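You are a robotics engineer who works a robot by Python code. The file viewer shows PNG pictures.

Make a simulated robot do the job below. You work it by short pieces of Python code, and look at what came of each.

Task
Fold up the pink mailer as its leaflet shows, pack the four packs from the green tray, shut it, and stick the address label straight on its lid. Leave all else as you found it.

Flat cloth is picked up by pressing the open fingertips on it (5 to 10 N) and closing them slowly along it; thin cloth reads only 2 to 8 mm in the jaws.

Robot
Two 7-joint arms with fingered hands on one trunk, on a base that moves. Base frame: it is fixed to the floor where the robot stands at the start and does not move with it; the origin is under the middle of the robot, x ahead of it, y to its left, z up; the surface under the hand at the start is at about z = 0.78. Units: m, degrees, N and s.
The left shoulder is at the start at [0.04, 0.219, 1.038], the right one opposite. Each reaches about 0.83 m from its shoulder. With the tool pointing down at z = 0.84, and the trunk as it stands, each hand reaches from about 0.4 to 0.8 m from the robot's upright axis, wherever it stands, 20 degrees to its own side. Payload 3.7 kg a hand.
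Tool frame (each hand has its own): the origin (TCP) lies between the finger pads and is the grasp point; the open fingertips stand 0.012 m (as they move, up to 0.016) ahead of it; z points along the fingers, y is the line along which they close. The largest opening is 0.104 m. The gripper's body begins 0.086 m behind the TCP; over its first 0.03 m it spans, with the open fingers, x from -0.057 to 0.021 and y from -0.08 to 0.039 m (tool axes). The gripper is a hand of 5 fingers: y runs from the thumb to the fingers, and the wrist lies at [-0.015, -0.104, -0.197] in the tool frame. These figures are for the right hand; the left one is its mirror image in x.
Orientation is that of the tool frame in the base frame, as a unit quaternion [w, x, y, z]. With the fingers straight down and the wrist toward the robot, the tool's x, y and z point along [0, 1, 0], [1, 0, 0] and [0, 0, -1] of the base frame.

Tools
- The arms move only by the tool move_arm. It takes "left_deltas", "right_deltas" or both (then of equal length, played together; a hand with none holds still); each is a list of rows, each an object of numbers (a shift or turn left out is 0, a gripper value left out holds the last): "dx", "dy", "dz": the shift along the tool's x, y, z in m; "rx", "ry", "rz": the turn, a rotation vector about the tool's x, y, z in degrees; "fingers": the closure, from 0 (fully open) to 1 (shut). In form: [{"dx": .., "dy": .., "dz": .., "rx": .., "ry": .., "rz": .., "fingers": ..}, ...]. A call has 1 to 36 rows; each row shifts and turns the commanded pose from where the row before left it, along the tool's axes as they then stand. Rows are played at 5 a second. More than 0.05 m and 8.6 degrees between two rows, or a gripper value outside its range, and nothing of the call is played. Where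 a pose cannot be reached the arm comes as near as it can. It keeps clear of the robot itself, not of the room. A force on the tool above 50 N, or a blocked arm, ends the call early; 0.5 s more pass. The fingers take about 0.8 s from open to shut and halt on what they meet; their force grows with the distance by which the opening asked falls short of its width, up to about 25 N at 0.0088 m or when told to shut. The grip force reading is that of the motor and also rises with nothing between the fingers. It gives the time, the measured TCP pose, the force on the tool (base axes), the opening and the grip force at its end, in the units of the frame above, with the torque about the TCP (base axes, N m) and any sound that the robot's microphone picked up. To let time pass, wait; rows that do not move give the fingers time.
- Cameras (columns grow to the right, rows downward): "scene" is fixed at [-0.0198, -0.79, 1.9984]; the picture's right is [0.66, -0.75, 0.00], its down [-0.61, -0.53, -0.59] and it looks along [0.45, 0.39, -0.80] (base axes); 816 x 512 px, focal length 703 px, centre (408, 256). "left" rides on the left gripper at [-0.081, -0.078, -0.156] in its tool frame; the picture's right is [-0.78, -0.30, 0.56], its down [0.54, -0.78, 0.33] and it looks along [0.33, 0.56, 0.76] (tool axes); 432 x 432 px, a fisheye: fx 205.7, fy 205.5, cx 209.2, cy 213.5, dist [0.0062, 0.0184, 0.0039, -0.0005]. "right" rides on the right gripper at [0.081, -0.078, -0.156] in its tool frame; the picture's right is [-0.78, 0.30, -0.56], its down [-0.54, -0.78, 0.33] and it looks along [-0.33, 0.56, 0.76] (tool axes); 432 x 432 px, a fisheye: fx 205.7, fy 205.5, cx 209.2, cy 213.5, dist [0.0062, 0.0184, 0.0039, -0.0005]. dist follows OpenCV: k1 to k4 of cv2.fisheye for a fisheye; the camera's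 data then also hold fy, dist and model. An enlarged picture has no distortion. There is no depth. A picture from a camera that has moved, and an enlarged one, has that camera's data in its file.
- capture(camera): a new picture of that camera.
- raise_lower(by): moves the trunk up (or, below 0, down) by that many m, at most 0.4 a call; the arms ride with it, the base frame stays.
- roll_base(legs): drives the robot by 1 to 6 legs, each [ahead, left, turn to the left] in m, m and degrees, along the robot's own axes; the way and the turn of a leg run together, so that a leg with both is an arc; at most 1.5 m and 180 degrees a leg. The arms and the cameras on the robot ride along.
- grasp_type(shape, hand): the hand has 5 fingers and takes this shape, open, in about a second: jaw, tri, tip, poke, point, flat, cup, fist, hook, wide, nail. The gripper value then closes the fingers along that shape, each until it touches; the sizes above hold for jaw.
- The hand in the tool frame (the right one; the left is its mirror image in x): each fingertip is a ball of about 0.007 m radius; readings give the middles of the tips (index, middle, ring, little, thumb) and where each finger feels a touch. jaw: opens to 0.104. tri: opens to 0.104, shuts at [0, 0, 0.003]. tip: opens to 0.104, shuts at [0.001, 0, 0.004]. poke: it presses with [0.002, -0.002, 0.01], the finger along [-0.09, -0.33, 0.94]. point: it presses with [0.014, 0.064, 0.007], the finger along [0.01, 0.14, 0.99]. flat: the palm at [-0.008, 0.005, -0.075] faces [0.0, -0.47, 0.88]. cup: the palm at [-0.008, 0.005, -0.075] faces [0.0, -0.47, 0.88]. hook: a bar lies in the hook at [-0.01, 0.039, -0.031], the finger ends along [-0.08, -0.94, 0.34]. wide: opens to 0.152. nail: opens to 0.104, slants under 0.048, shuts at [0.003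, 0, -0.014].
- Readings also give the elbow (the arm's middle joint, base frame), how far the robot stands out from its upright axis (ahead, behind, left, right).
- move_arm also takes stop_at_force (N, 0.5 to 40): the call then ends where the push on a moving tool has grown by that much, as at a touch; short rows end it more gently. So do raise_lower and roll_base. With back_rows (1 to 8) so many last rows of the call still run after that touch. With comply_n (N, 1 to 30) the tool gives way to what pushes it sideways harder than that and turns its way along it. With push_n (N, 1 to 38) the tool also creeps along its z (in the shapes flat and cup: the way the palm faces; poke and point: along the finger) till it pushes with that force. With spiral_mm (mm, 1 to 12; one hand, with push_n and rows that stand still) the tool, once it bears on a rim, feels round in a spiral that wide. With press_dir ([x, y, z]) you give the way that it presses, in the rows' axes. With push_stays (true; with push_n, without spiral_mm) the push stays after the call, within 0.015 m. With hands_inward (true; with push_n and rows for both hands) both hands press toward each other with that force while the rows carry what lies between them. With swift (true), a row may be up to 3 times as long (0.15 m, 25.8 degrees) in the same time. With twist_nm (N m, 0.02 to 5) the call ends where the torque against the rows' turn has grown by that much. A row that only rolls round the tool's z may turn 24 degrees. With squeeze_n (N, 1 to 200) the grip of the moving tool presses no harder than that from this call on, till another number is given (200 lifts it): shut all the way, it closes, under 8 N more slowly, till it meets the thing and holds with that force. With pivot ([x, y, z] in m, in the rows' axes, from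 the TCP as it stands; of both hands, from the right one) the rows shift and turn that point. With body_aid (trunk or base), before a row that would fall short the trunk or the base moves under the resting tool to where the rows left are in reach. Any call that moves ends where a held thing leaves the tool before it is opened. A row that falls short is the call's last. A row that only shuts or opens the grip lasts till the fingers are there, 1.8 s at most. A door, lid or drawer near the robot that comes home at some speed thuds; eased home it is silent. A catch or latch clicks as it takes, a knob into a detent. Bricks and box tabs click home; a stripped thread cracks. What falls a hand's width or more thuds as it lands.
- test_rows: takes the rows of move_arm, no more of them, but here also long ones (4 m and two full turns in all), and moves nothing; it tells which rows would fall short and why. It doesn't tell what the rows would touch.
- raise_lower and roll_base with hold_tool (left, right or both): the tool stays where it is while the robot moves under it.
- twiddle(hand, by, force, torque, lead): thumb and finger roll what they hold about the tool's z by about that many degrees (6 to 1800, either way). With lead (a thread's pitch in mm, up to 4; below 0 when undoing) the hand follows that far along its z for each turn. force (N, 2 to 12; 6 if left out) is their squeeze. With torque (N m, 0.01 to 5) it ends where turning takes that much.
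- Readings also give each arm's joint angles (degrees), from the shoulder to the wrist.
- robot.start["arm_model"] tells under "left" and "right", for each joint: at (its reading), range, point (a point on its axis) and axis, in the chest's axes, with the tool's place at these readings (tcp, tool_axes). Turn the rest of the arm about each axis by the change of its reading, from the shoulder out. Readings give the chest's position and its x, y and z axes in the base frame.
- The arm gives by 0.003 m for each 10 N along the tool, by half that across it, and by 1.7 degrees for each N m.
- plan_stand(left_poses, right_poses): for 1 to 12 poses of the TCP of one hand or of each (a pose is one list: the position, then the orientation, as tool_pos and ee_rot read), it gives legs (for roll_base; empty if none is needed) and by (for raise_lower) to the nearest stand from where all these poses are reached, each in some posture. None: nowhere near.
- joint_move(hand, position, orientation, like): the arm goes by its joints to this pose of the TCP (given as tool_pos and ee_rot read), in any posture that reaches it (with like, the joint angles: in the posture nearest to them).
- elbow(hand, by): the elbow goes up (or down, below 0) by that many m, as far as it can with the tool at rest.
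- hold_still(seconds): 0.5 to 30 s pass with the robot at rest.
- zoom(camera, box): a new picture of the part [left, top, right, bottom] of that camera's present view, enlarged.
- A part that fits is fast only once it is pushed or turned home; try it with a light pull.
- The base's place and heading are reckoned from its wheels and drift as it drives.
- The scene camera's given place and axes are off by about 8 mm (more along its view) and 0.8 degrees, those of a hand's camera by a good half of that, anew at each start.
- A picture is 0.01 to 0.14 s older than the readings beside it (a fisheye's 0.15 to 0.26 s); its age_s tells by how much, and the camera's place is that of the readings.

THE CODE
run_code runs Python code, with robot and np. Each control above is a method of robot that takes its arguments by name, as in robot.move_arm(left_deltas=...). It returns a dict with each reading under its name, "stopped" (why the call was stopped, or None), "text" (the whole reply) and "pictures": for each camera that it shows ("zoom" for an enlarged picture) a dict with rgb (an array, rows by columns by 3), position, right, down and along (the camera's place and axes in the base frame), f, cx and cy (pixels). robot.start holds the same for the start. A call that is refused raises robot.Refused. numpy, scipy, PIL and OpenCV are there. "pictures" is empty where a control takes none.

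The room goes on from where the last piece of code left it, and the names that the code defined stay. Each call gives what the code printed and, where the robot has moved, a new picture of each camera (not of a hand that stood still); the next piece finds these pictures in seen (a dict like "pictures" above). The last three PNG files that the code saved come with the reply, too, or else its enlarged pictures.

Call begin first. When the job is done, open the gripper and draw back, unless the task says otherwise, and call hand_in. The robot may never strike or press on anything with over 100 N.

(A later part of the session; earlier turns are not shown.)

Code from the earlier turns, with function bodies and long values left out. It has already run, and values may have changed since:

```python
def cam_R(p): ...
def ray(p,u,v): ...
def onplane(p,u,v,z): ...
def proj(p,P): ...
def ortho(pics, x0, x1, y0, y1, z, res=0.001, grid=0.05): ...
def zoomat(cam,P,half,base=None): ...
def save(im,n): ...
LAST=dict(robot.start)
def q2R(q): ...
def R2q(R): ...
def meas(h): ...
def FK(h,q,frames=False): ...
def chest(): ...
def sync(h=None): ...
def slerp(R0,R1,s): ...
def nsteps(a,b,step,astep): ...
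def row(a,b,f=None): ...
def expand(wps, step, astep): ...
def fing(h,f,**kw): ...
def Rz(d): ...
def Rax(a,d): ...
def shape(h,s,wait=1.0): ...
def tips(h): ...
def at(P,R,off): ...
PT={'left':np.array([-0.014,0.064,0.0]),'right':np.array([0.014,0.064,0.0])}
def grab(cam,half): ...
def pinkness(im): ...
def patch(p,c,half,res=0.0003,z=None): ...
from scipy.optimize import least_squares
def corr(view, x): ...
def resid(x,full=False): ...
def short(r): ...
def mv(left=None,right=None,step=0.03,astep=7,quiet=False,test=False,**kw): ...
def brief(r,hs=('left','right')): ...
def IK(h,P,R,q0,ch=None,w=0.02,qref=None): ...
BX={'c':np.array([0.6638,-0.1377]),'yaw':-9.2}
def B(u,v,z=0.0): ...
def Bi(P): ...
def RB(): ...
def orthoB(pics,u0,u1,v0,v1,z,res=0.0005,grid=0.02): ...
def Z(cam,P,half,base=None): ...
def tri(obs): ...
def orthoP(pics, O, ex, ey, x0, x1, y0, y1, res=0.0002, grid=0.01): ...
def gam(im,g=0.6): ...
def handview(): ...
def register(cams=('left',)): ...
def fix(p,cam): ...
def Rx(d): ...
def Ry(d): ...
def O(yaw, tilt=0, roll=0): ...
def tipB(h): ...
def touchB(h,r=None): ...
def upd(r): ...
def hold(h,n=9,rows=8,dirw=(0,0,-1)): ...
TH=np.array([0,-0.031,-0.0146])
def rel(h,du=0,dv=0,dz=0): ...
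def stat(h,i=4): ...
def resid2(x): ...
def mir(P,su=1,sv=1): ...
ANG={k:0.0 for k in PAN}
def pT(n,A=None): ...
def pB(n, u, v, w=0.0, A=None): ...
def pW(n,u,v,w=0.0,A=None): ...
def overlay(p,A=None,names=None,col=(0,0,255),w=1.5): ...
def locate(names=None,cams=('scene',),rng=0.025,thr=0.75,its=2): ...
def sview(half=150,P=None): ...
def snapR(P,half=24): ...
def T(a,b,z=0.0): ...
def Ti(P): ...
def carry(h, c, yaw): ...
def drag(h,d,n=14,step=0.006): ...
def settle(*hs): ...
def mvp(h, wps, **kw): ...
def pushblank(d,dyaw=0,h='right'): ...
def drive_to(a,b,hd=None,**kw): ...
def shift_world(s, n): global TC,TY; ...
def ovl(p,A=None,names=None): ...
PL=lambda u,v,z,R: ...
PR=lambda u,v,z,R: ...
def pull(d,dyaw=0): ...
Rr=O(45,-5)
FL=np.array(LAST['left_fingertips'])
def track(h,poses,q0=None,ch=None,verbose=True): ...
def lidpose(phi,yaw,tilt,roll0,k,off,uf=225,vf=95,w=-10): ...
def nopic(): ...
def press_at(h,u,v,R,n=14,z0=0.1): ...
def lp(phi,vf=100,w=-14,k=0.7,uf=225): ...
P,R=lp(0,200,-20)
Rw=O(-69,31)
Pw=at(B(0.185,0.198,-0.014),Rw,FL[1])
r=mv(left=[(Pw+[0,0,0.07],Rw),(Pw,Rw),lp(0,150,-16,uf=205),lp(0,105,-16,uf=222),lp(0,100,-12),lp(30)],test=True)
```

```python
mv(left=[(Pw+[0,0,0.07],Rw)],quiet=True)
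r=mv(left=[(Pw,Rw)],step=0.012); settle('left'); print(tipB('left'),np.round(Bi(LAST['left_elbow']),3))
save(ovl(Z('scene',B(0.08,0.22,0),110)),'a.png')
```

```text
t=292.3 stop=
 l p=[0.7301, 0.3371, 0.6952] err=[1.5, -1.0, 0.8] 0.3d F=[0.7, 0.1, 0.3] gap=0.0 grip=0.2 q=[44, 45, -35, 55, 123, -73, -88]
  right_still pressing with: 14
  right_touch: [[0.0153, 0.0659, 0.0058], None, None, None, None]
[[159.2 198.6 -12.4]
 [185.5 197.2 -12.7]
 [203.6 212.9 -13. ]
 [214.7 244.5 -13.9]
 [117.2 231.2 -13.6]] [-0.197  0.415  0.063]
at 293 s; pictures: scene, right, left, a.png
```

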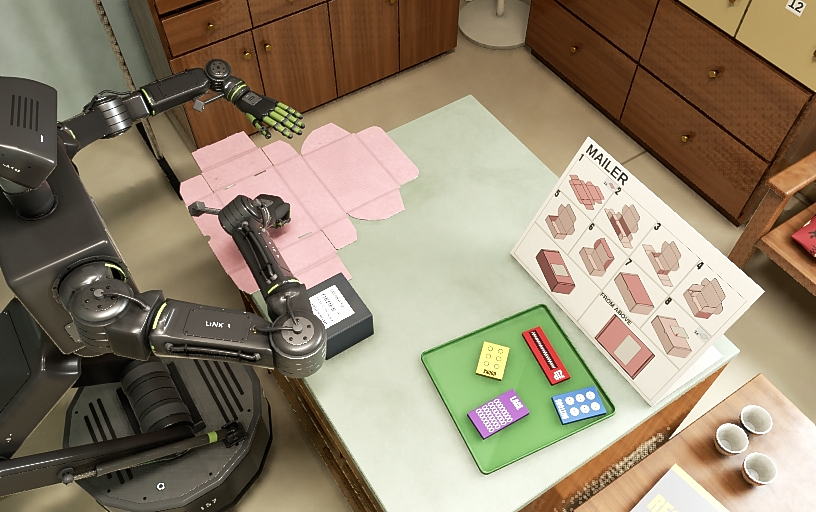

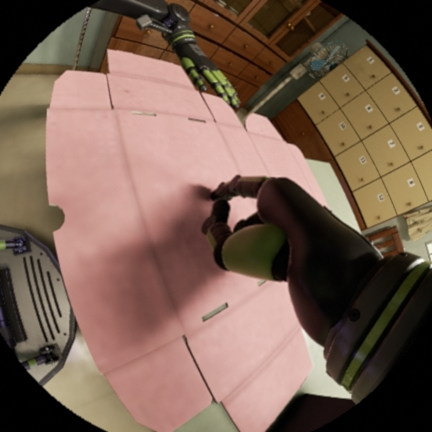

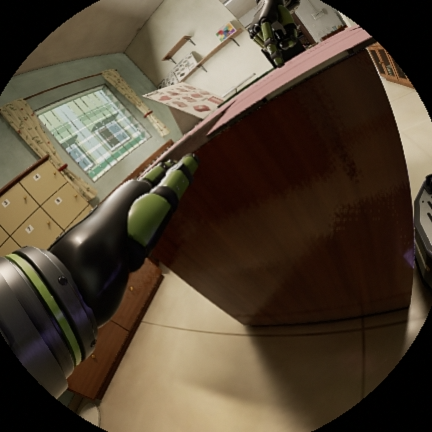

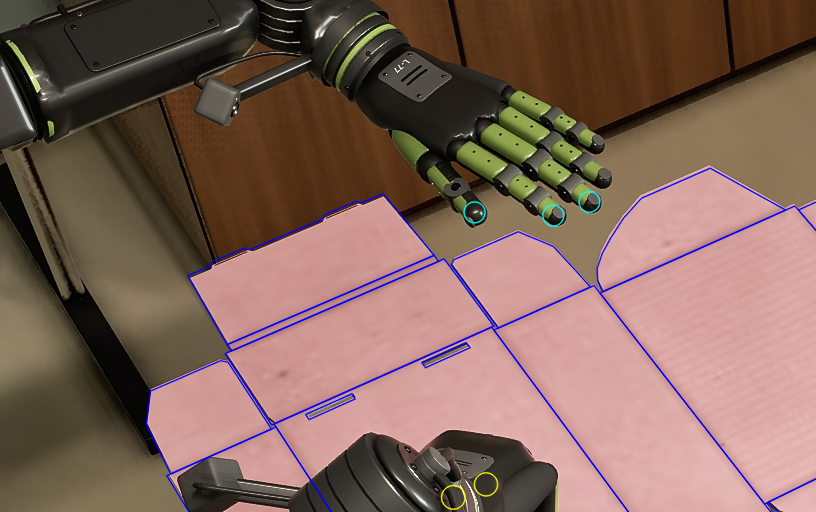

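```python
def meanF(h,s=0.8):
    r=upd(robot.hold_still(seconds=s)); F=np.array(r.get(h+'_mean force',r[h+'_ft_force'])); return np.round(F@RB(),2)
r=mv(left=[lp(0,150,-22,uf=208),lp(0,100,-20,uf=225)],step=0.008,stop_at_force=4,quiet=True); print(tipB('left')[:2],touchB('left'))
ims=[]
if not r['bad']:
  for phi in (4,10,20,30):
    r=mv(left=[lp(phi,100,-11)],step=0.006,quiet=True); print(phi,meanF('left'),[(j,t) for j,t in enumerate(touchB('left') or []) if t])
    if r['bad']: break
A=dict(ANG); A['K']=30
save(ovl(Z('scene',B(0.1,0.05,0.03),130),A),'a.png')
```

```text
[[200.9 104.5 -18.3]
 [226.8  99.6 -18.3]] None
4 [-0.08 -0.38 -0.65] [(1, [215.7, 142.8, 16.4])]
10 [-0.01 -0.22 -1.66] [(0, [189.9, 144.6, 27.3])]
20 [ 0.19  0.48 -2.67] [(0, [183.4, 143.1, 50.6])]
30 [ 1.07 -0.06 -2.75] [(0, [172.5, 140.9, 69.2])]
at 306 s; pictures: scene, right, left, a.png
```

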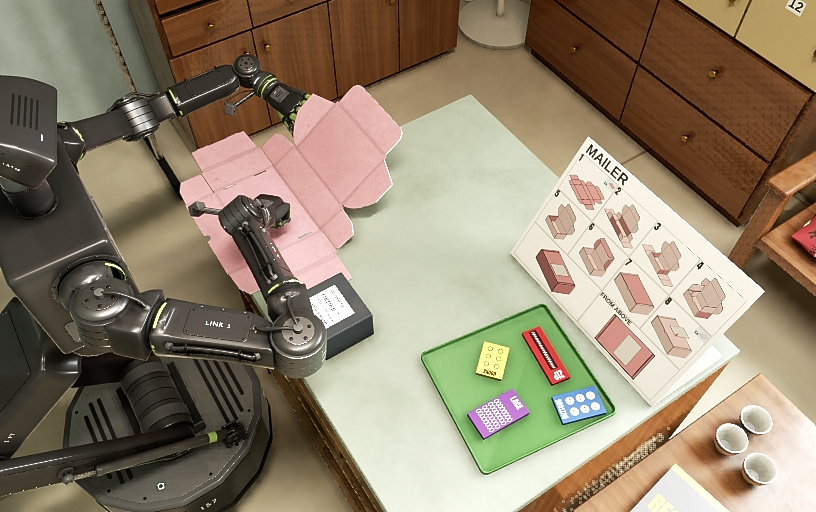

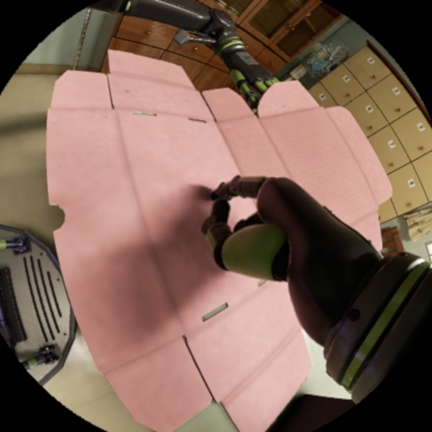

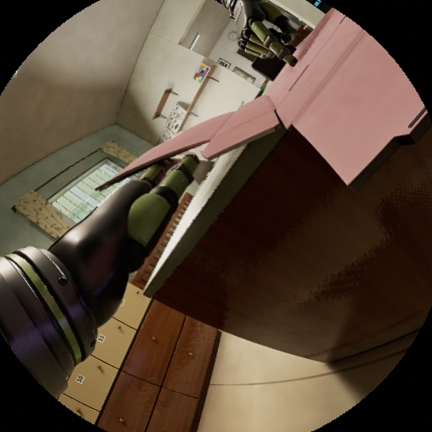

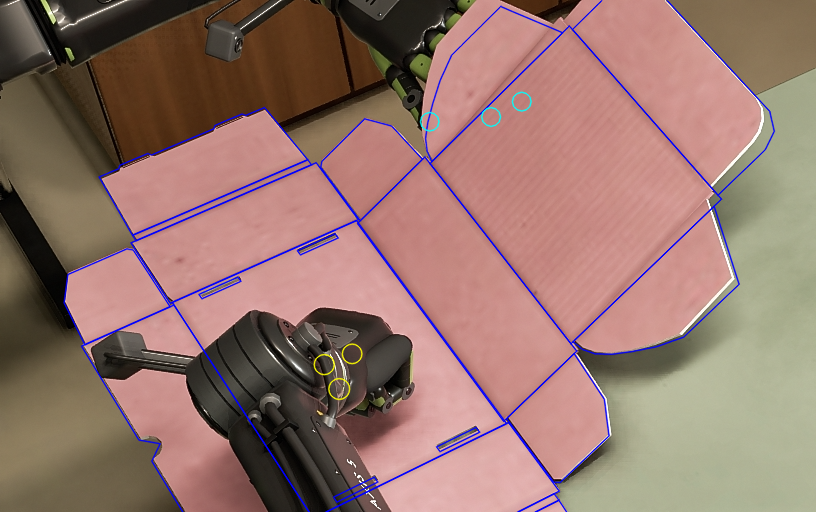

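```python
def lp2(phi,w=-11): return lp(phi,100,w,k=0.85,uf=232)
mv(left=[lp2(p) for p in range(35,116,5)],test=True)
for phis in ((35,40,45,50,55,60),(65,70,75,80,85,90)):
    r=mv(left=[lp2(p) for p in phis],step=0.008,quiet=True); print(phis[-1],meanF('left'),[(j,t) for j,t in enumerate(touchB('left') or []) if t],LAST['left_joint angles'],np.round(Bi(LAST['left_elbow']),2))
    if r['bad']: break
A=dict(ANG); A['K']=90
save(ovl(Z('scene',B(0.05,0.0,0.1),130),A),'a.png')
```

```text
every row is in reach
left fingertips at the last pose, as now bent (base frame): [[0.567, 0.211, 0.903], [0.563, 0.205, 0.928], [0.564, 0.22, 0.947], [0.571, 0.248, 0.963], [0.585, 0.244, 0.866]]
60 [ 1.66  0.78 -0.66] [(1, [143.4, 140.3, 133.5])] [42.3, 38.7, -23.0, 74.5, 122.9, -60.9, -119.3] [-0.18  0.39  0.05]
90 [2.29 0.83 0.25] [(4, [69.0, 137.3, 91.7])] [28.3, 39.5, -9.6, 91.7, 126.9, -57.8, -139.8] [-0.23  0.4   0.01]
at 314 s; pictures: scene, right, left, a.png
```

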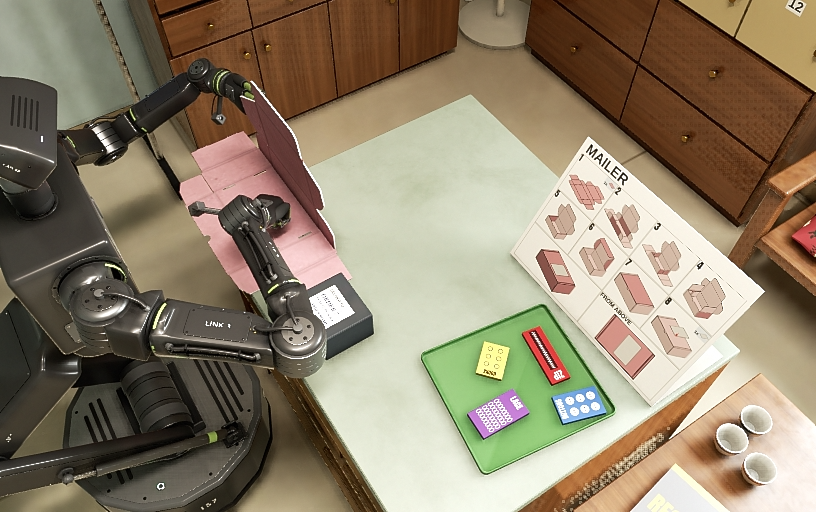

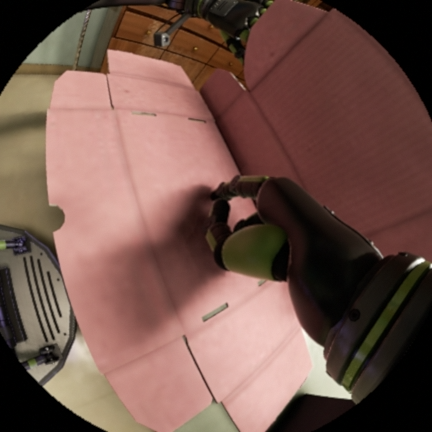

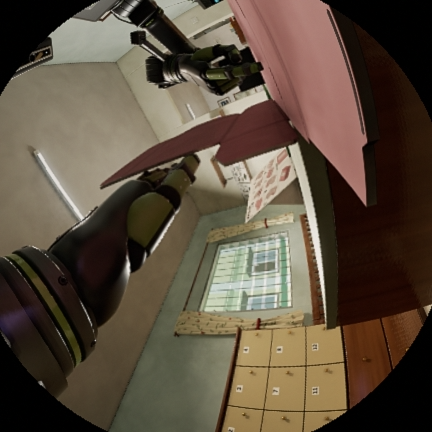

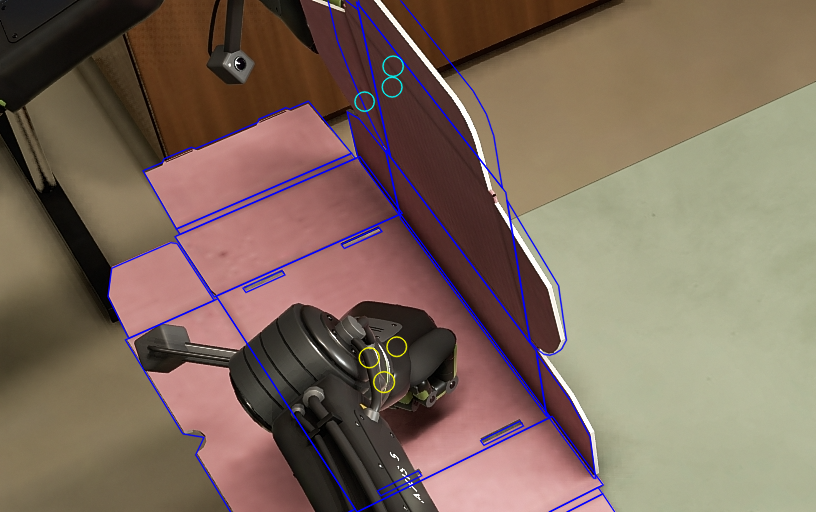

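```python
r=mv(left=[lp2(p) for p in (85,80,75,70,65,60,55,50)],step=0.01,quiet=True); print(meanF('left'),touchB('left'))
A=dict(ANG); A['K']=70
pS=Z('scene',B(0.08,0.0,0.1),130); save(ovl(pS,A,['K','lid','tuck','eKL','eKR','wL','wR']),'a.png')
```

```text
[-0.01 -0.08 -0.13] None
at 318 s; pictures: scene, left, a.png
```

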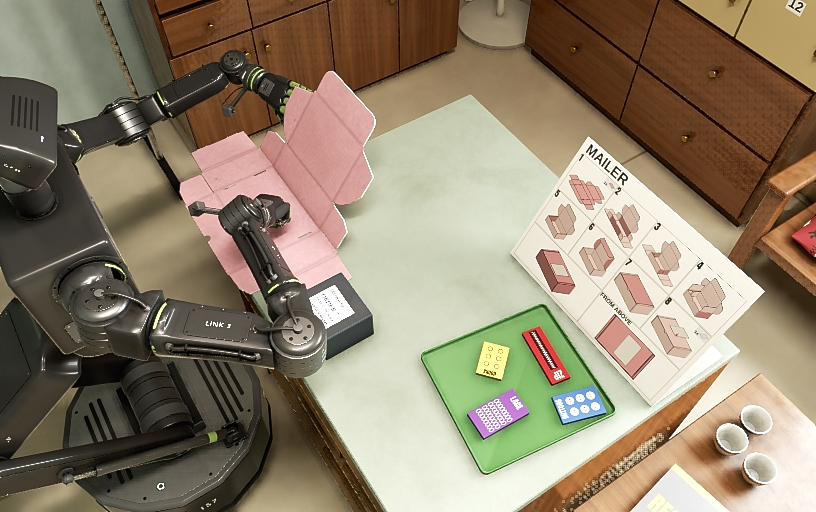

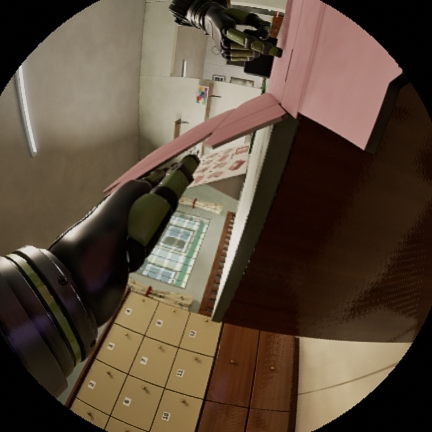

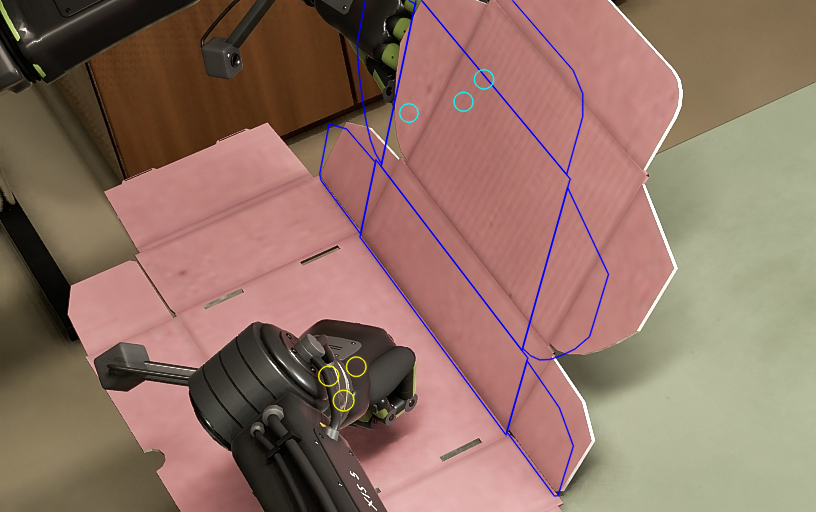

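```python
def fitang(obs,free,A=None,pose=False):
    A=dict(ANG if A is None else A); c0=BX['c'].copy(); y0=BX['yaw']
    def f(x):
        for k,a in zip(free,x): A[k]=a
        if pose: BX['c']=x[-3:-1]/1000; BX['yaw']=x[-1]
        return np.concatenate([(proj(p,pW(n,u,v,w,A))[0]-[a,b])*np.linalg.norm(pW(n,u,v,w,A)-p['position'])/p['f']*1000 for p,n,u,v,w,a,b in obs])
    x0=[A[k]+0.01 for k in free]+([*(c0*1000),y0] if pose else [])
    s=least_squares(f,x0); res=f(s.x); print({k:round(A[k],1) for k in free},'res',np.round(res,1).tolist(),(np.round(BX['c'],4),round(BX['yaw'],2)) if pose else ''); return A
A=fitang([(pS,'eKR',127.5,-182.5,1.5,592,439),(pS,'lid',291,-104.5,1.5,646,177),(pS,'wR',262,-166,1.5,674,268)],['K','lid','wR'],A)
r=mv(left=[lp2(p) for p in (45,40,35,30)],step=0.01,quiet=True); print(meanF('left'),touchB('left'))
pS=Z('scene',B(0.08,0.0,0.1),130); save(ovl(pS,A,['K','lid','tuck','eKL','eKR','wL','wR']),'a.png')
```

```text
{'K': np.float64(53.3), 'lid': np.float64(0.4), 'wR': np.float64(0.4)} res [-0.1, 3.1, 0.0, 0.4, -0.2, 1.7] 
[-0.06  0.13  0.01] None
at 321 s; pictures: scene, left, a.png
```

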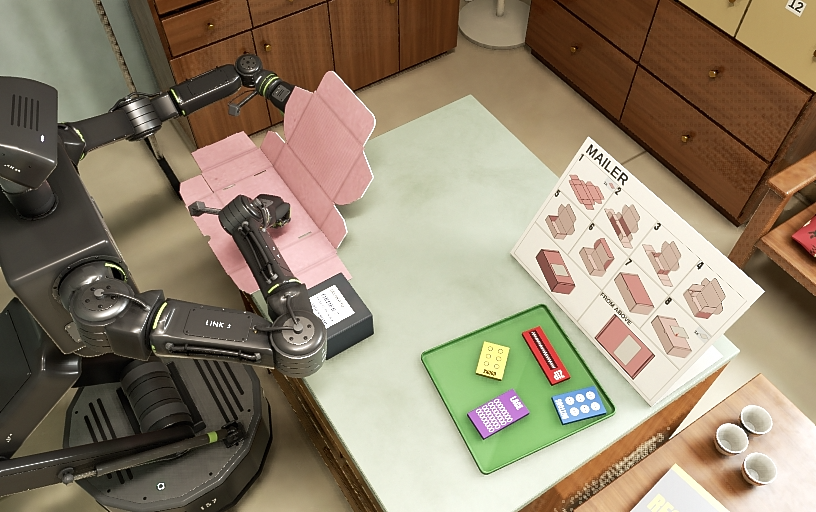

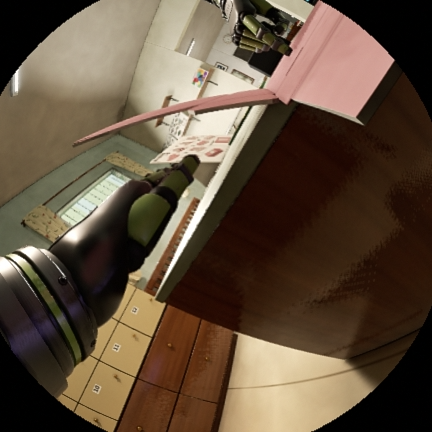

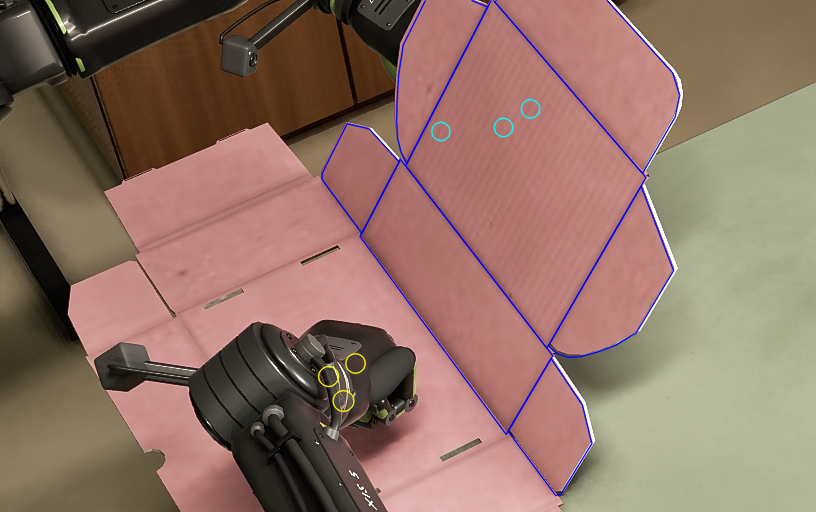

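```python
ANG.update(K=53.3)
mv(right=[rel('right',0,0,0.025)],quiet=True); settle('right')
press_at('right',-0.048,-0.02,O(40,8),14,0.03); print(LAST['right_elbow'])
def lp3(phi,w=-11):
    k=0.85 if phi<=80 else (68+(phi-80)*0.62)/phi
    return lp(phi,100,w,k=k,uf=232)
mv(left=[lp3(p) for p in range(35,136,5)],test=True)
for phis in ((40,50,60,70),(80,90),(95,100,105,110)):
    r=mv(left=[lp3(p) for p in phis],step=0.008,quiet=True); print(phis[-1],meanF('left'),[(j,t) for j,t in enumerate(touchB('left') or []) if t],LAST['left_joint angles'],np.round(Bi(LAST['left_elbow']),2))
    if r['bad']: break
A=dict(ANG); A['K']=110
pS=Z('scene',B(0.0,0.0,0.1),130); save(ovl(pS,A),'a.png')
```

```text
t=323.3 stop=
 r p=[0.4348, 0.0667, 0.8001] err=[18.0, -0.9, 11.8] 2.3d F=[-0.3, 0.6, -0.8] gap=0.0001 grip=0.0 q=[81, 46, -84, 144, 48, -71, 61]
  right hand out of reach, approached as far as the arm can: row 3 (row 3: joint 4 at its end (1 is at the shoulder); short by 0.017 m and 2.0 degrees)
r tip [-31.7, -16.3, 10.3] F [0.6, 0.4, 1.5] touch [(0, [-32.6, -15.8, 3.7])]
t=328.7 stop=
 r p=[0.4341, 0.0673, 0.778] err=[0.0, 0.0, 0.0] 0.0d F=[-2.1, -1.5, 13.8] gap=0.0001 grip=0.1 q=[76, 47, -87, 144, 40, -69, 61]
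  left_mean force: [-0.19, -0.06, 0.05]
  right_mean force: [-2.37, -1.54, 10.83]
  right_still pressing with: 14
  right_touch: [[0.0152, 0.0647, 0.0036], None, None, None, None]
[0.2607, -0.2927, 0.943]
every row is in reach
left fingertips at the last pose, as now bent (base frame): [[0.528, 0.221, 0.876], [0.517, 0.217, 0.9], [0.517, 0.232, 0.919], [0.523, 0.261, 0.935], [0.544, 0.255, 0.839]]
70 [ 0.25  0.24 -0.48] [(1, [117.4, 142.2, 143.5])] [38.0, 40.0, -19.1, 80.9, 124.5, -58.9, -125.5] [-0.2   0.4   0.04]
90 [ 1.92  0.02 -0.27] [(4, [65.2, 139.1, 94.4])] [28.1, 40.9, -10.6, 92.3, 127.7, -56.9, -137.9] [-0.24  0.4   0.02]
110 [2.2  0.3  0.67] [(4, [27.1, 135.3, 82.6])] [16.8, 39.5, -1.7, 101.8, 129.9, -57.4, -149.9] [-0.28  0.4  -0.01]
at 339 s; pictures: scene, right, left, a.png
```

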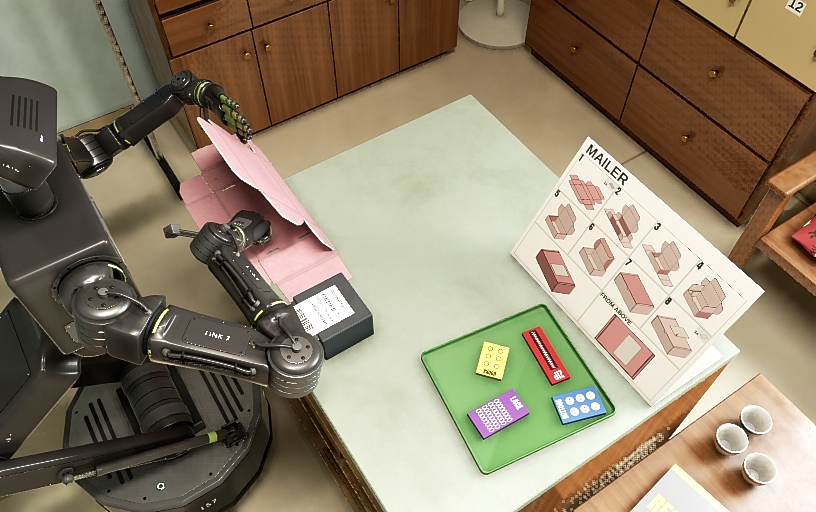

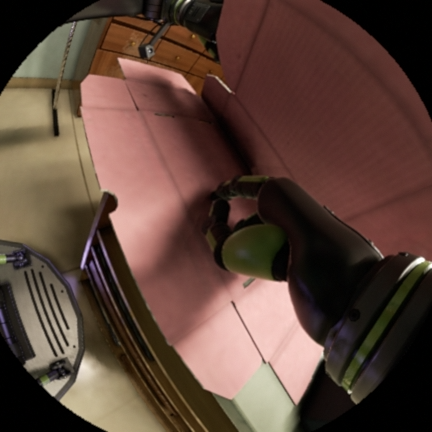

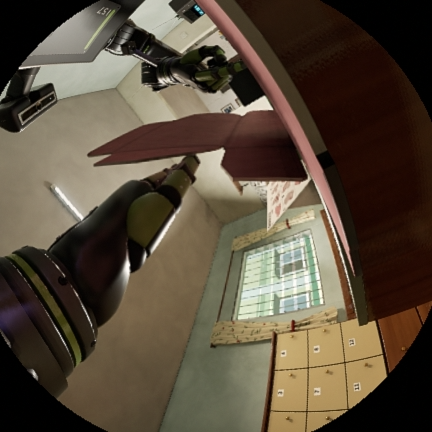

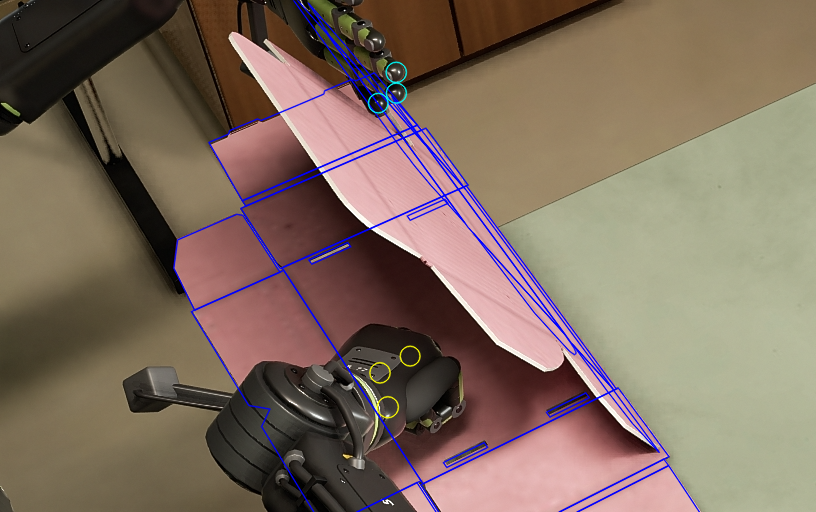

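```python
A=fitang([(pS,'eKR',127.5,-182.5,0,628,432),(pS,'lid',291,-104.5,0,426,262),(pS,'wR',262,-166,0,499,344),(pS,'K',146,-112.5,0,565,356)],['K','lid'],A)
r=mv(left=[lp3(p) for p in (114,118)],step=0.006,quiet=True); print(meanF('left',3),[(j,t) for j,t in enumerate(touchB('left') or []) if t],LAST['right_ft_force'])
pS1=Z('scene',B(0.0,0.0,0.1),130); A1=dict(A); A1['K']+=9
r=mv(left=[lp3(p) for p in (110,100,90,80,70,62)],step=0.01,quiet=True); print(meanF('left'),touchB('left'))
A2=dict(ANG); A2['K']=88
pS=Z('scene',B(0.04,0.0,0.12),130); save(np.hstack([ovl(pS1,A1,['K','lid','tuck','eKR','wR']),ovl(pS,A2,['K','lid','tuck','eKR','wR'])]),'a.png')
```

```text
{'K': np.float64(118.4), 'lid': np.float64(1.4)} res [-1.7, -1.5, 0.5, 0.7, 0.3, -0.0, -2.9, -3.3] 
[1.66 0.14 0.47] [(4, [10.3, 135.1, 82.1])] [0.0, -1.0, 12.8]
[ 0.14  0.01 -0.24] None
at 348 s; pictures: scene, right, left, a.png
```

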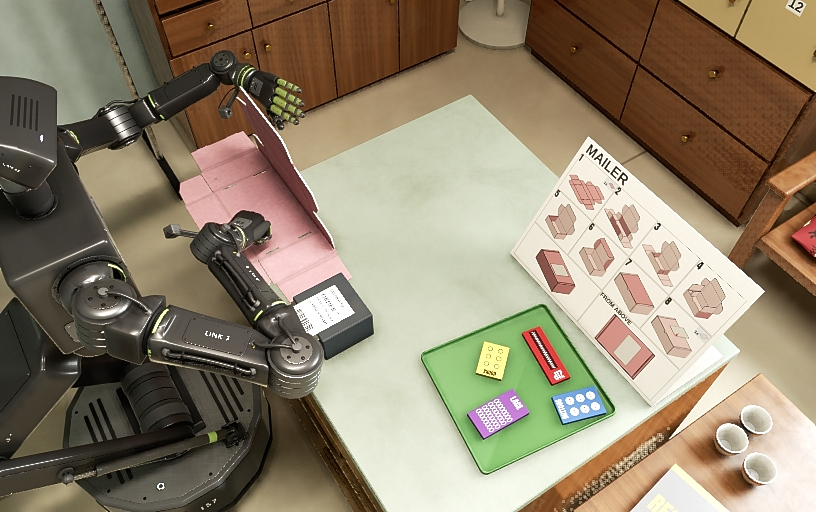

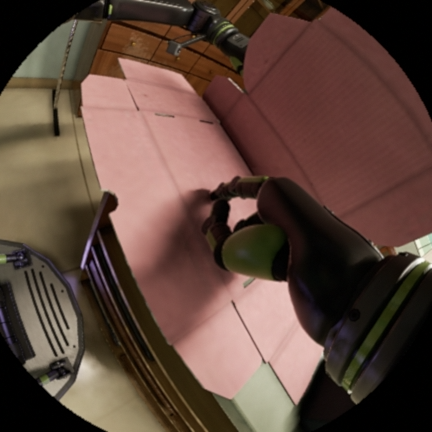

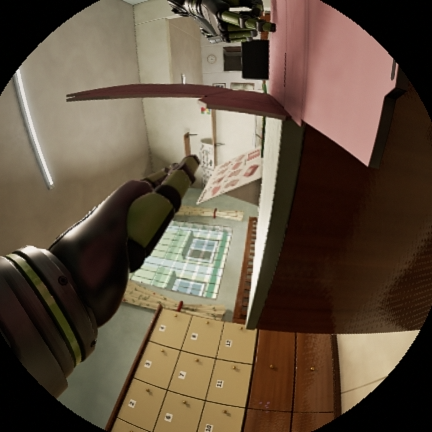

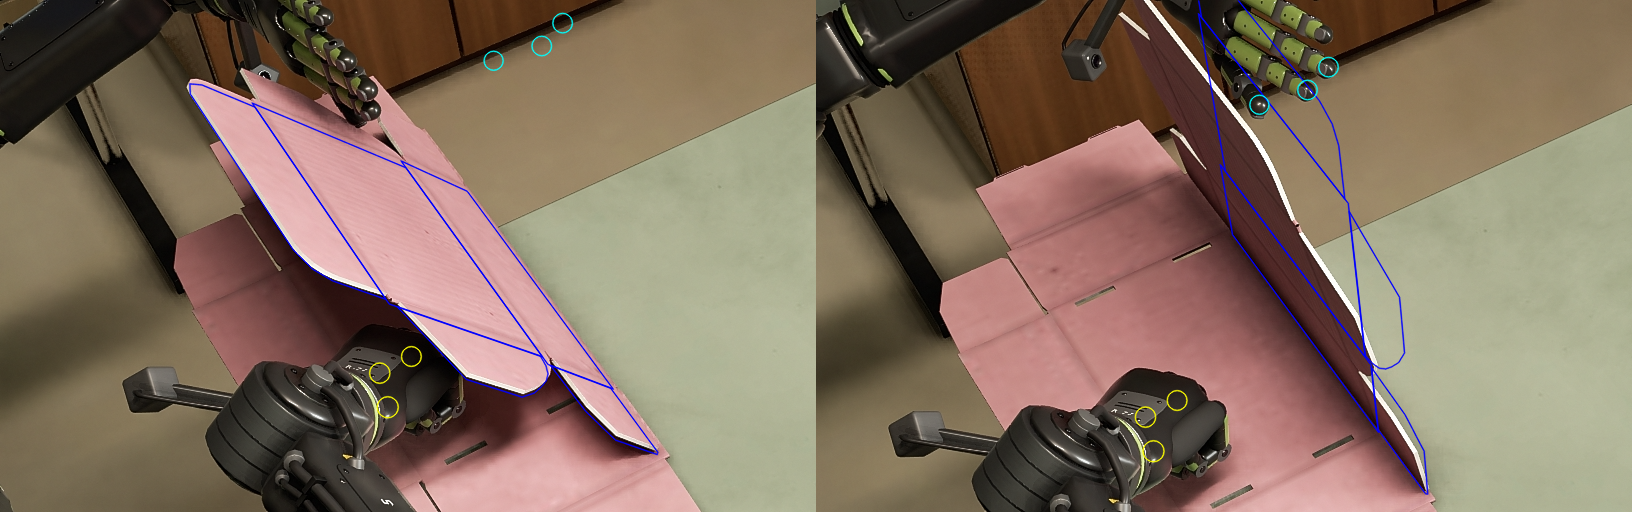

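```python
A=fitang([(pS,'lid',291,-104.5,0,481,226),(pS,'K',146,-112.5,0,546,372),(pS,'eKR',127.5,-182.5,0,605,461)],['K','lid'],A2)
ANG.update(K=A['K'])
def lq(phi,vf=100,w=14,ro=None):
    A=dict(ANG); A['K']=phi; A['lid']=0; R=Rax(-RB()[:,1],(phi-12) if ro is None else ro)@O(-77,33)
    return (at(pW('lid',232,vf,w,A),R,FL[1]),R)
path=[lq(65,200,-11,55),lq(97,200,35,75),lq(97,108,30,80)]
mv(left=path+[lq(p,108) for p in (90,80,70,60)],test=True)
r=mv(left=path,step=0.015,quiet=True)
print(tipB('left'))
r=mv(left=[lq(p,108) for p in (95,90,80,70,66)],step=0.008,quiet=True); print(meanF('left'),[(j,t) for j,t in enumerate(touchB('left') or []) if t])
A2=dict(ANG); A2['K']=64
pS=Z('scene',B(0.08,0.0,0.12),130); save(ovl(pS,A2,['K','lid','tuck','eKR','wR']),'a.png')
```

```text
{'K': np.float64(95.4), 'lid': np.float64(3.5)} res [0.8, 1.4, -0.6, -1.3, -2.5, -4.1] 
every row is in reach
left fingertips at the last pose, as now bent (base frame): [[0.673, 0.192, 0.903], [0.688, 0.182, 0.92], [0.7, 0.193, 0.938], [0.719, 0.218, 0.949], [0.657, 0.235, 0.874]]
[[ 27.3 112.6 128.9]
 [ 32.8 106.5 153. ]
 [ 31.9 120.2 173.4]
 [ 36.4 149.9 188.2]
 [ 19.5 150.5  90. ]]
[ 0.12 -0.12  0.03] []
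at 358 s; pictures: scene, left, a.png
```

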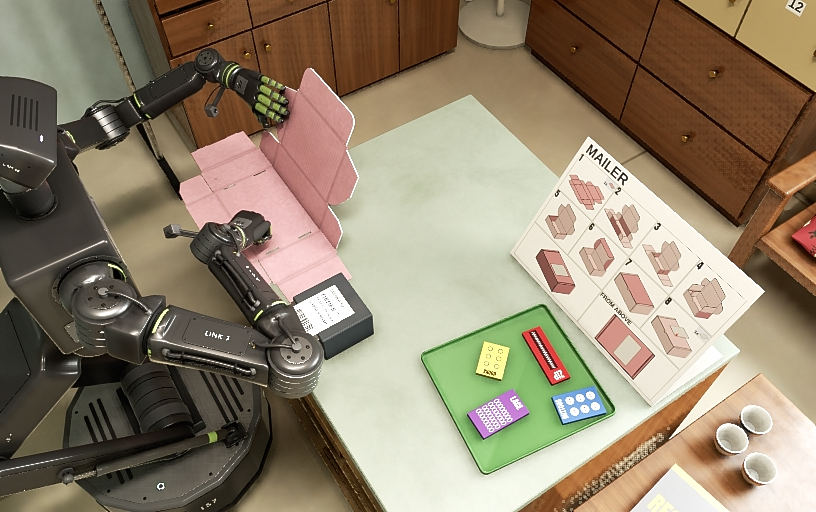

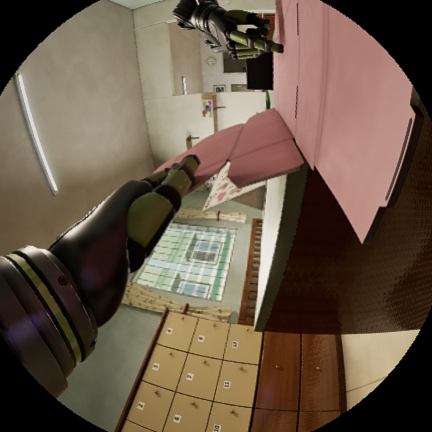

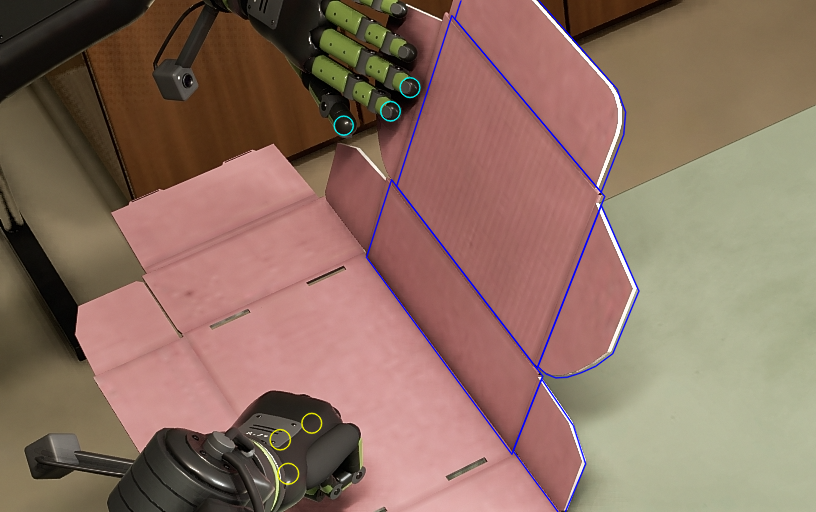

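```python
r=mv(left=[lq(p,108) for p in (75,85,95)]+[lq(97,200,35,75)],step=0.012,quiet=True); print(meanF('left',2))
A2=dict(ANG); A2['K']=75
pS=Z('scene',B(0.08,0.0,0.12),130); save(ovl(pS,A2,['K','lid','tuck','eKR','wR']),'a.png')
```

```text
[0.31 0.12 0.04]
at 364 s; pictures: scene, left, a.png
```

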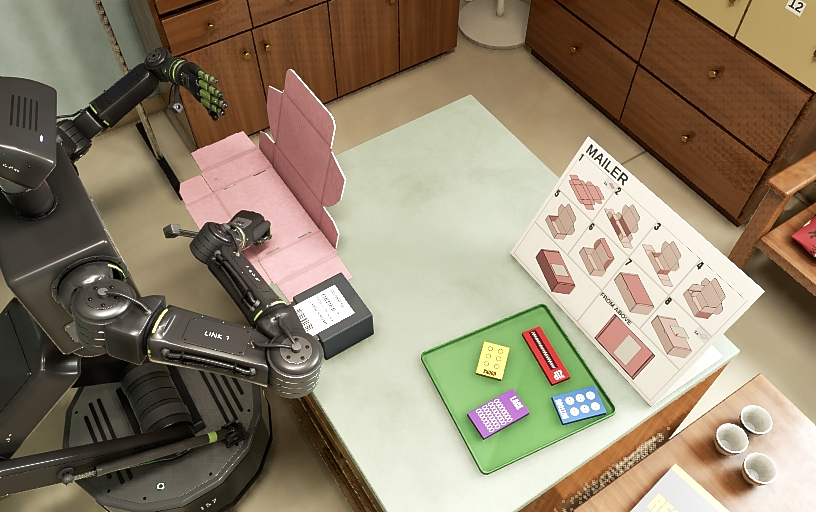

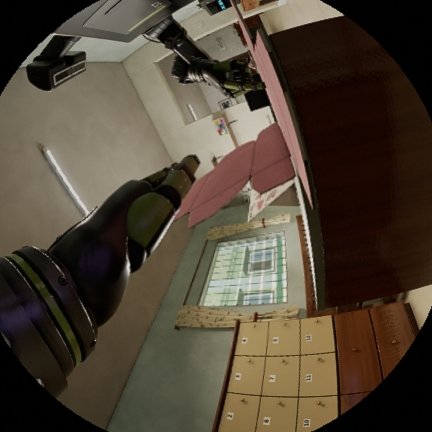

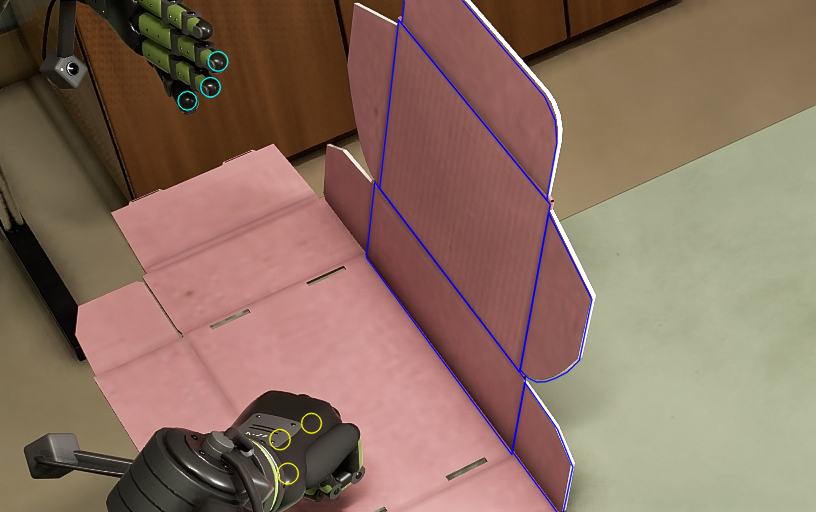

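```python
ANG.update(K=74)
r=mv(left=[lq(58,200,-11,50),lp3(58),],step=0.015,quiet=True)
r=mv(left=[lp3(p) for p in (65,72,78,82)],step=0.006,quiet=True); print(meanF('left'),touchB('left'))
r=mv(left=[lp3(p) for p in (72,62)]+[lq(62,200,-11,52)],step=0.012,quiet=True)
A2=dict(ANG); A2['K']=86
pS=Z('scene',B(0.08,0.0,0.12),130); save(ovl(pS,A2,['K','lid','tuck','eKR','wR','wL']),'a.png')
```

```text
[-0.09  0.23 -0.28] None
at 374 s; pictures: scene, right, left, a.png
```

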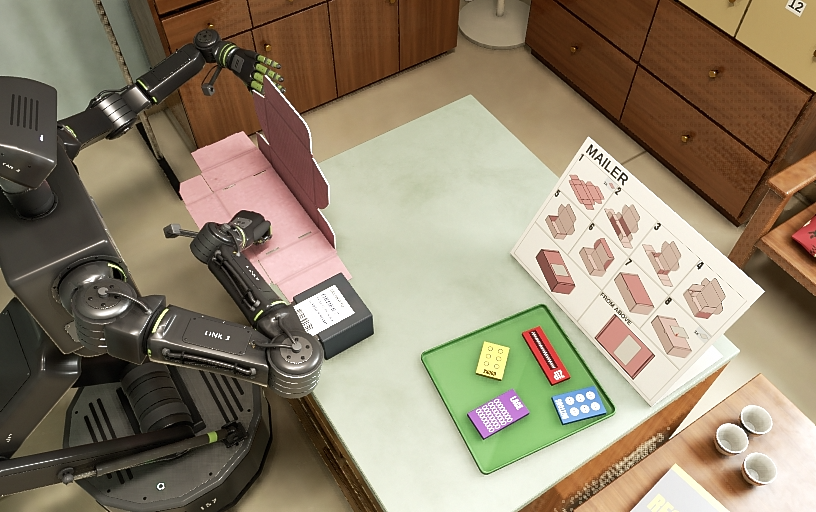

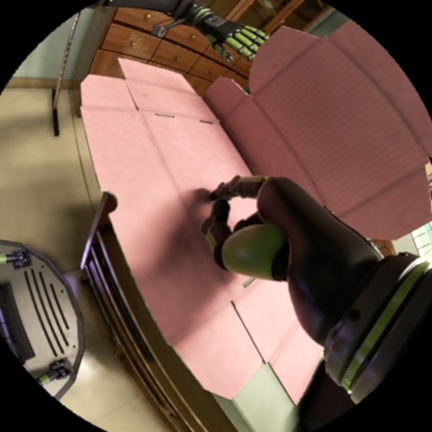

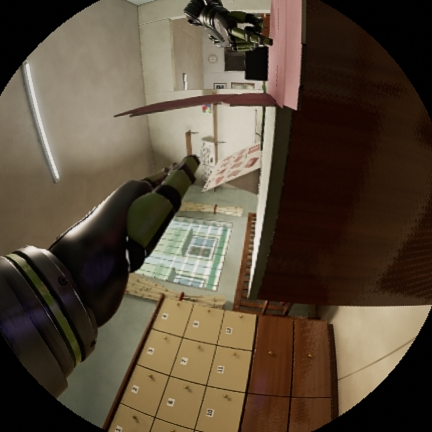

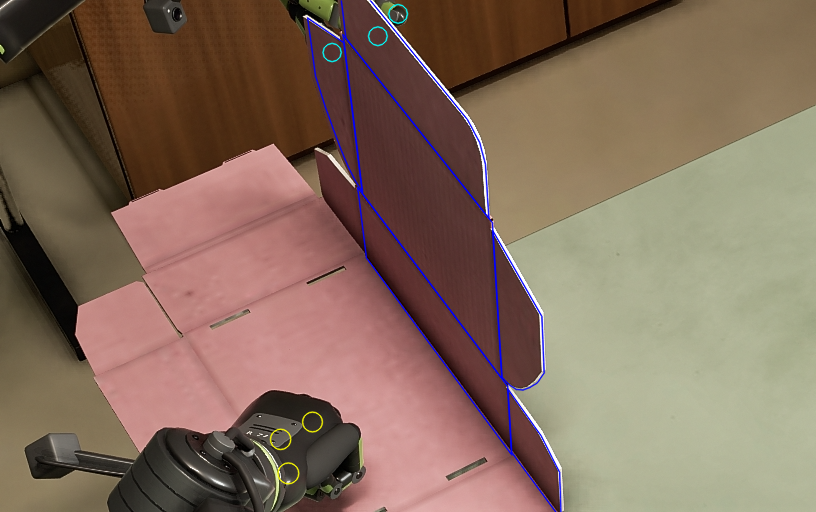

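```python
ANG.update(K=86)
Rn=O(-45,15)
mv(left=[lq(90,230,20,50),(at(B(-0.05,0.25,0.18),Rn,FL[1]),Rn)],right=[rel('right',0.01,0,0.06),rel('right',0.02,-0.05,0.14)],quiet=True)
r=upd(robot.raise_lower(by=0.05))
drive_to(-0.43,0.09)
shape('left','nail',0); fing('left',0.55); settle('left','right')
mv(left=[(B(-0.16,0.16,0.12),O(-25,5))],right=[(B(-0.10,-0.20,0.14),O(35,0))],quiet=True); settle('left','right')
FLAT=['sLb','sLf','sRb','sRf','notch','eLf','iLf','iLb']
locate(FLAT); s=(BX['c'].copy(),BX['yaw'])
locate(FLAT,cams=('left',)); l=(BX['c'].copy(),BX['yaw'])
locate(FLAT,cams=('right',)); r_=(BX['c'].copy(),BX['yaw'])
BX['c']=l[0];BX['yaw']=l[1]
save(np.hstack([ovl(Z('left',B(0,0.03,0.02),90)),ovl(Z('right',B(0,-0.03,0.02),90))]),'a.png')
```

```text
base [-0.0227, 0.2271, -14.9] [-0.43   0.095] None
locate failed ['ssRb']
box [0.5189 0.1118] -14.4 {'lsRb': 0.1, 'lsRf': 0.4, 'lnotch': 0.4}
box [0.5162 0.112 ] -13.5 {'rsRb': 0.4, 'rsRf': 0.4}
at 387 s; pictures: scene, right, left, a.png
```

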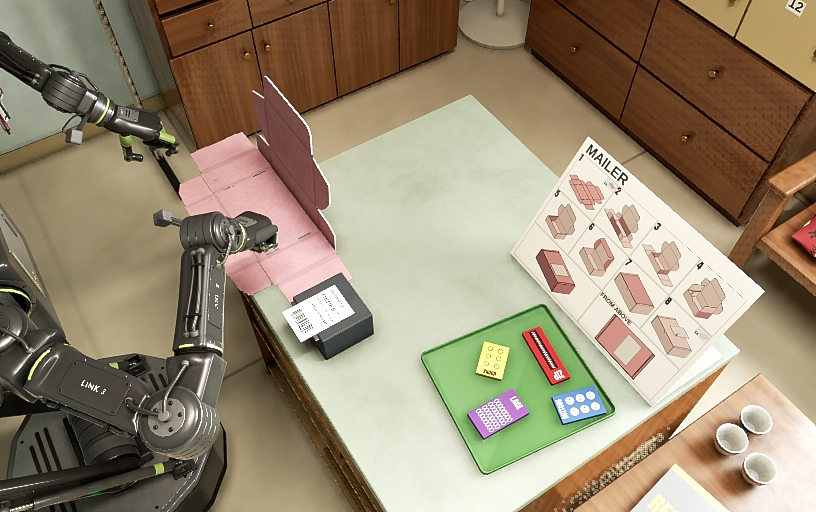

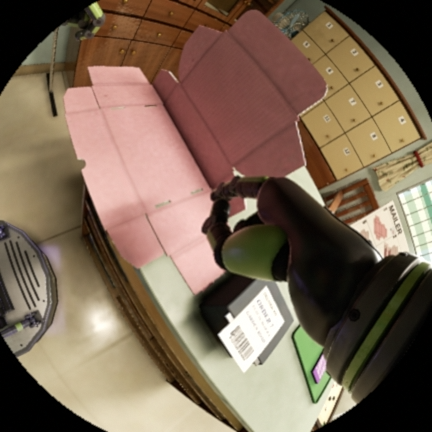

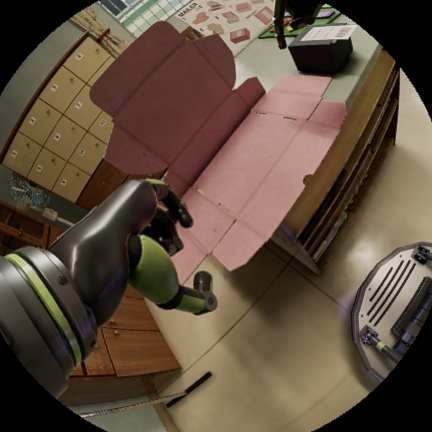

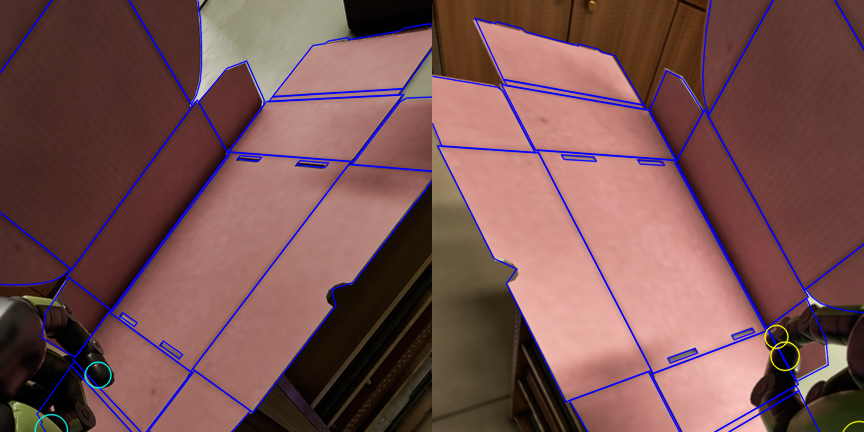

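```python
shift_world(s,l)
def press_at(h,u,v,R,n=14,z0=0.1):
    off=PT[h]
    r=mvp(h,[(at(B(u,v,z0),R,off),R),(at(B(u,v,0.018),R,off),R)])
    assert not r['bad'],'approach failed'
    r=mv(**{h:[rel(h,0,0,-0.02)]},step=0.0015,stop_at_force=2.5,quiet=True); stat(h,0)
    return hold(h,n)
Rr=O(84,-10)
mv(right=[PR(-0.03,-0.06,0.14,O(60,-5)),PR(-0.004,-0.04,0.1,Rr),PR(-0.004,-0.04,0.01,Rr)],test=True)
mv(right=[PR(-0.03,-0.06,0.14,O(60,-5))],quiet=True)
press_at('right',-0.004,-0.04,Rr,18)
def fw(phi,uf=-136,w=-9.5,v=60):
    A=dict(ANG); A['F']=phi; tau=np.interp(phi,[0,40,90,130],[35,22,4,-6]); R=O(-15,tau)
    return (at(pW('F',uf,v,w,A),R,TH),R)
pre=[fw(0,-175,60),fw(0,-175,-14),fw(0,-137,-14)]
mv(left=pre+[fw(p) for p in range(0,131,10)],test=True)
save(ovl(Z('scene',B(0,0.0,0.06),130)),'a.png')
```

```text
every row is in reach
right fingertips at the last pose, as now bent (base frame): [[0.505, 0.073, 0.789], [0.506, 0.009, 0.857], [0.52, 0.003, 0.864], [0.531, -0.001, 0.867], [0.492, 0.05, 0.821]]
t=394.5 stop=stopped in row 8 (right hand): the force on the tool changed by as much as was asked; the commanded pose now l
 r p=[0.499, 0.0102, 0.8001] err=[2.7, 0.1, 11.8] 0.5d F=[0.8, -0.8, 2.0] gap=0.0959 grip=0.1 q=[80, 24, -78, 67, 97, -73, -45]
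  right_touch: [[0.0113, 0.0642, 0.0063], None, None, None, None]
r tip [-1.8, -40.1, 10.2] F [1.0, -0.6, 2.0] touch [(0, [0.9, -40.3, 3.9])]
t=396.6 stop=
 r p=[0.4995, 0.0092, 0.7973] err=[0.0, 0.0, 0.0] 0.0d F=[-1.2, -5.1, 16.6] gap=0.0959 grip=0.2 q=[78, 25, -77, 67, 98, -72, -47]
  left_mean force: [-0.17, 0.12, 0.08]
  right_mean force: [-1.65, -3.75, 14.29]
  right_still pressing with: 18
  right_touch: [[0.013, 0.0679, 0.0047], None, None, None, None]
left hand would fall short: row 2, 3, 4, 5, 6, 7, 8, 22, 23, 24 (row 2: joint 4 at its end (1 is at the shoulder); short by 0.018 m and 5.0 degrees; another posture of the arm reaches the last pose; with body_aid the robot looks for a place from which the rows are in reach)
left fingertips at the last pose, as now bent (base frame): [[0.546, 0.15, 0.827], [0.524, 0.174, 0.864], [0.53, 0.189, 0.872], [0.536, 0.2, 0.879], [0.492, 0.181, 0.834]]
at 397 s; pictures: scene, right, a.png
```

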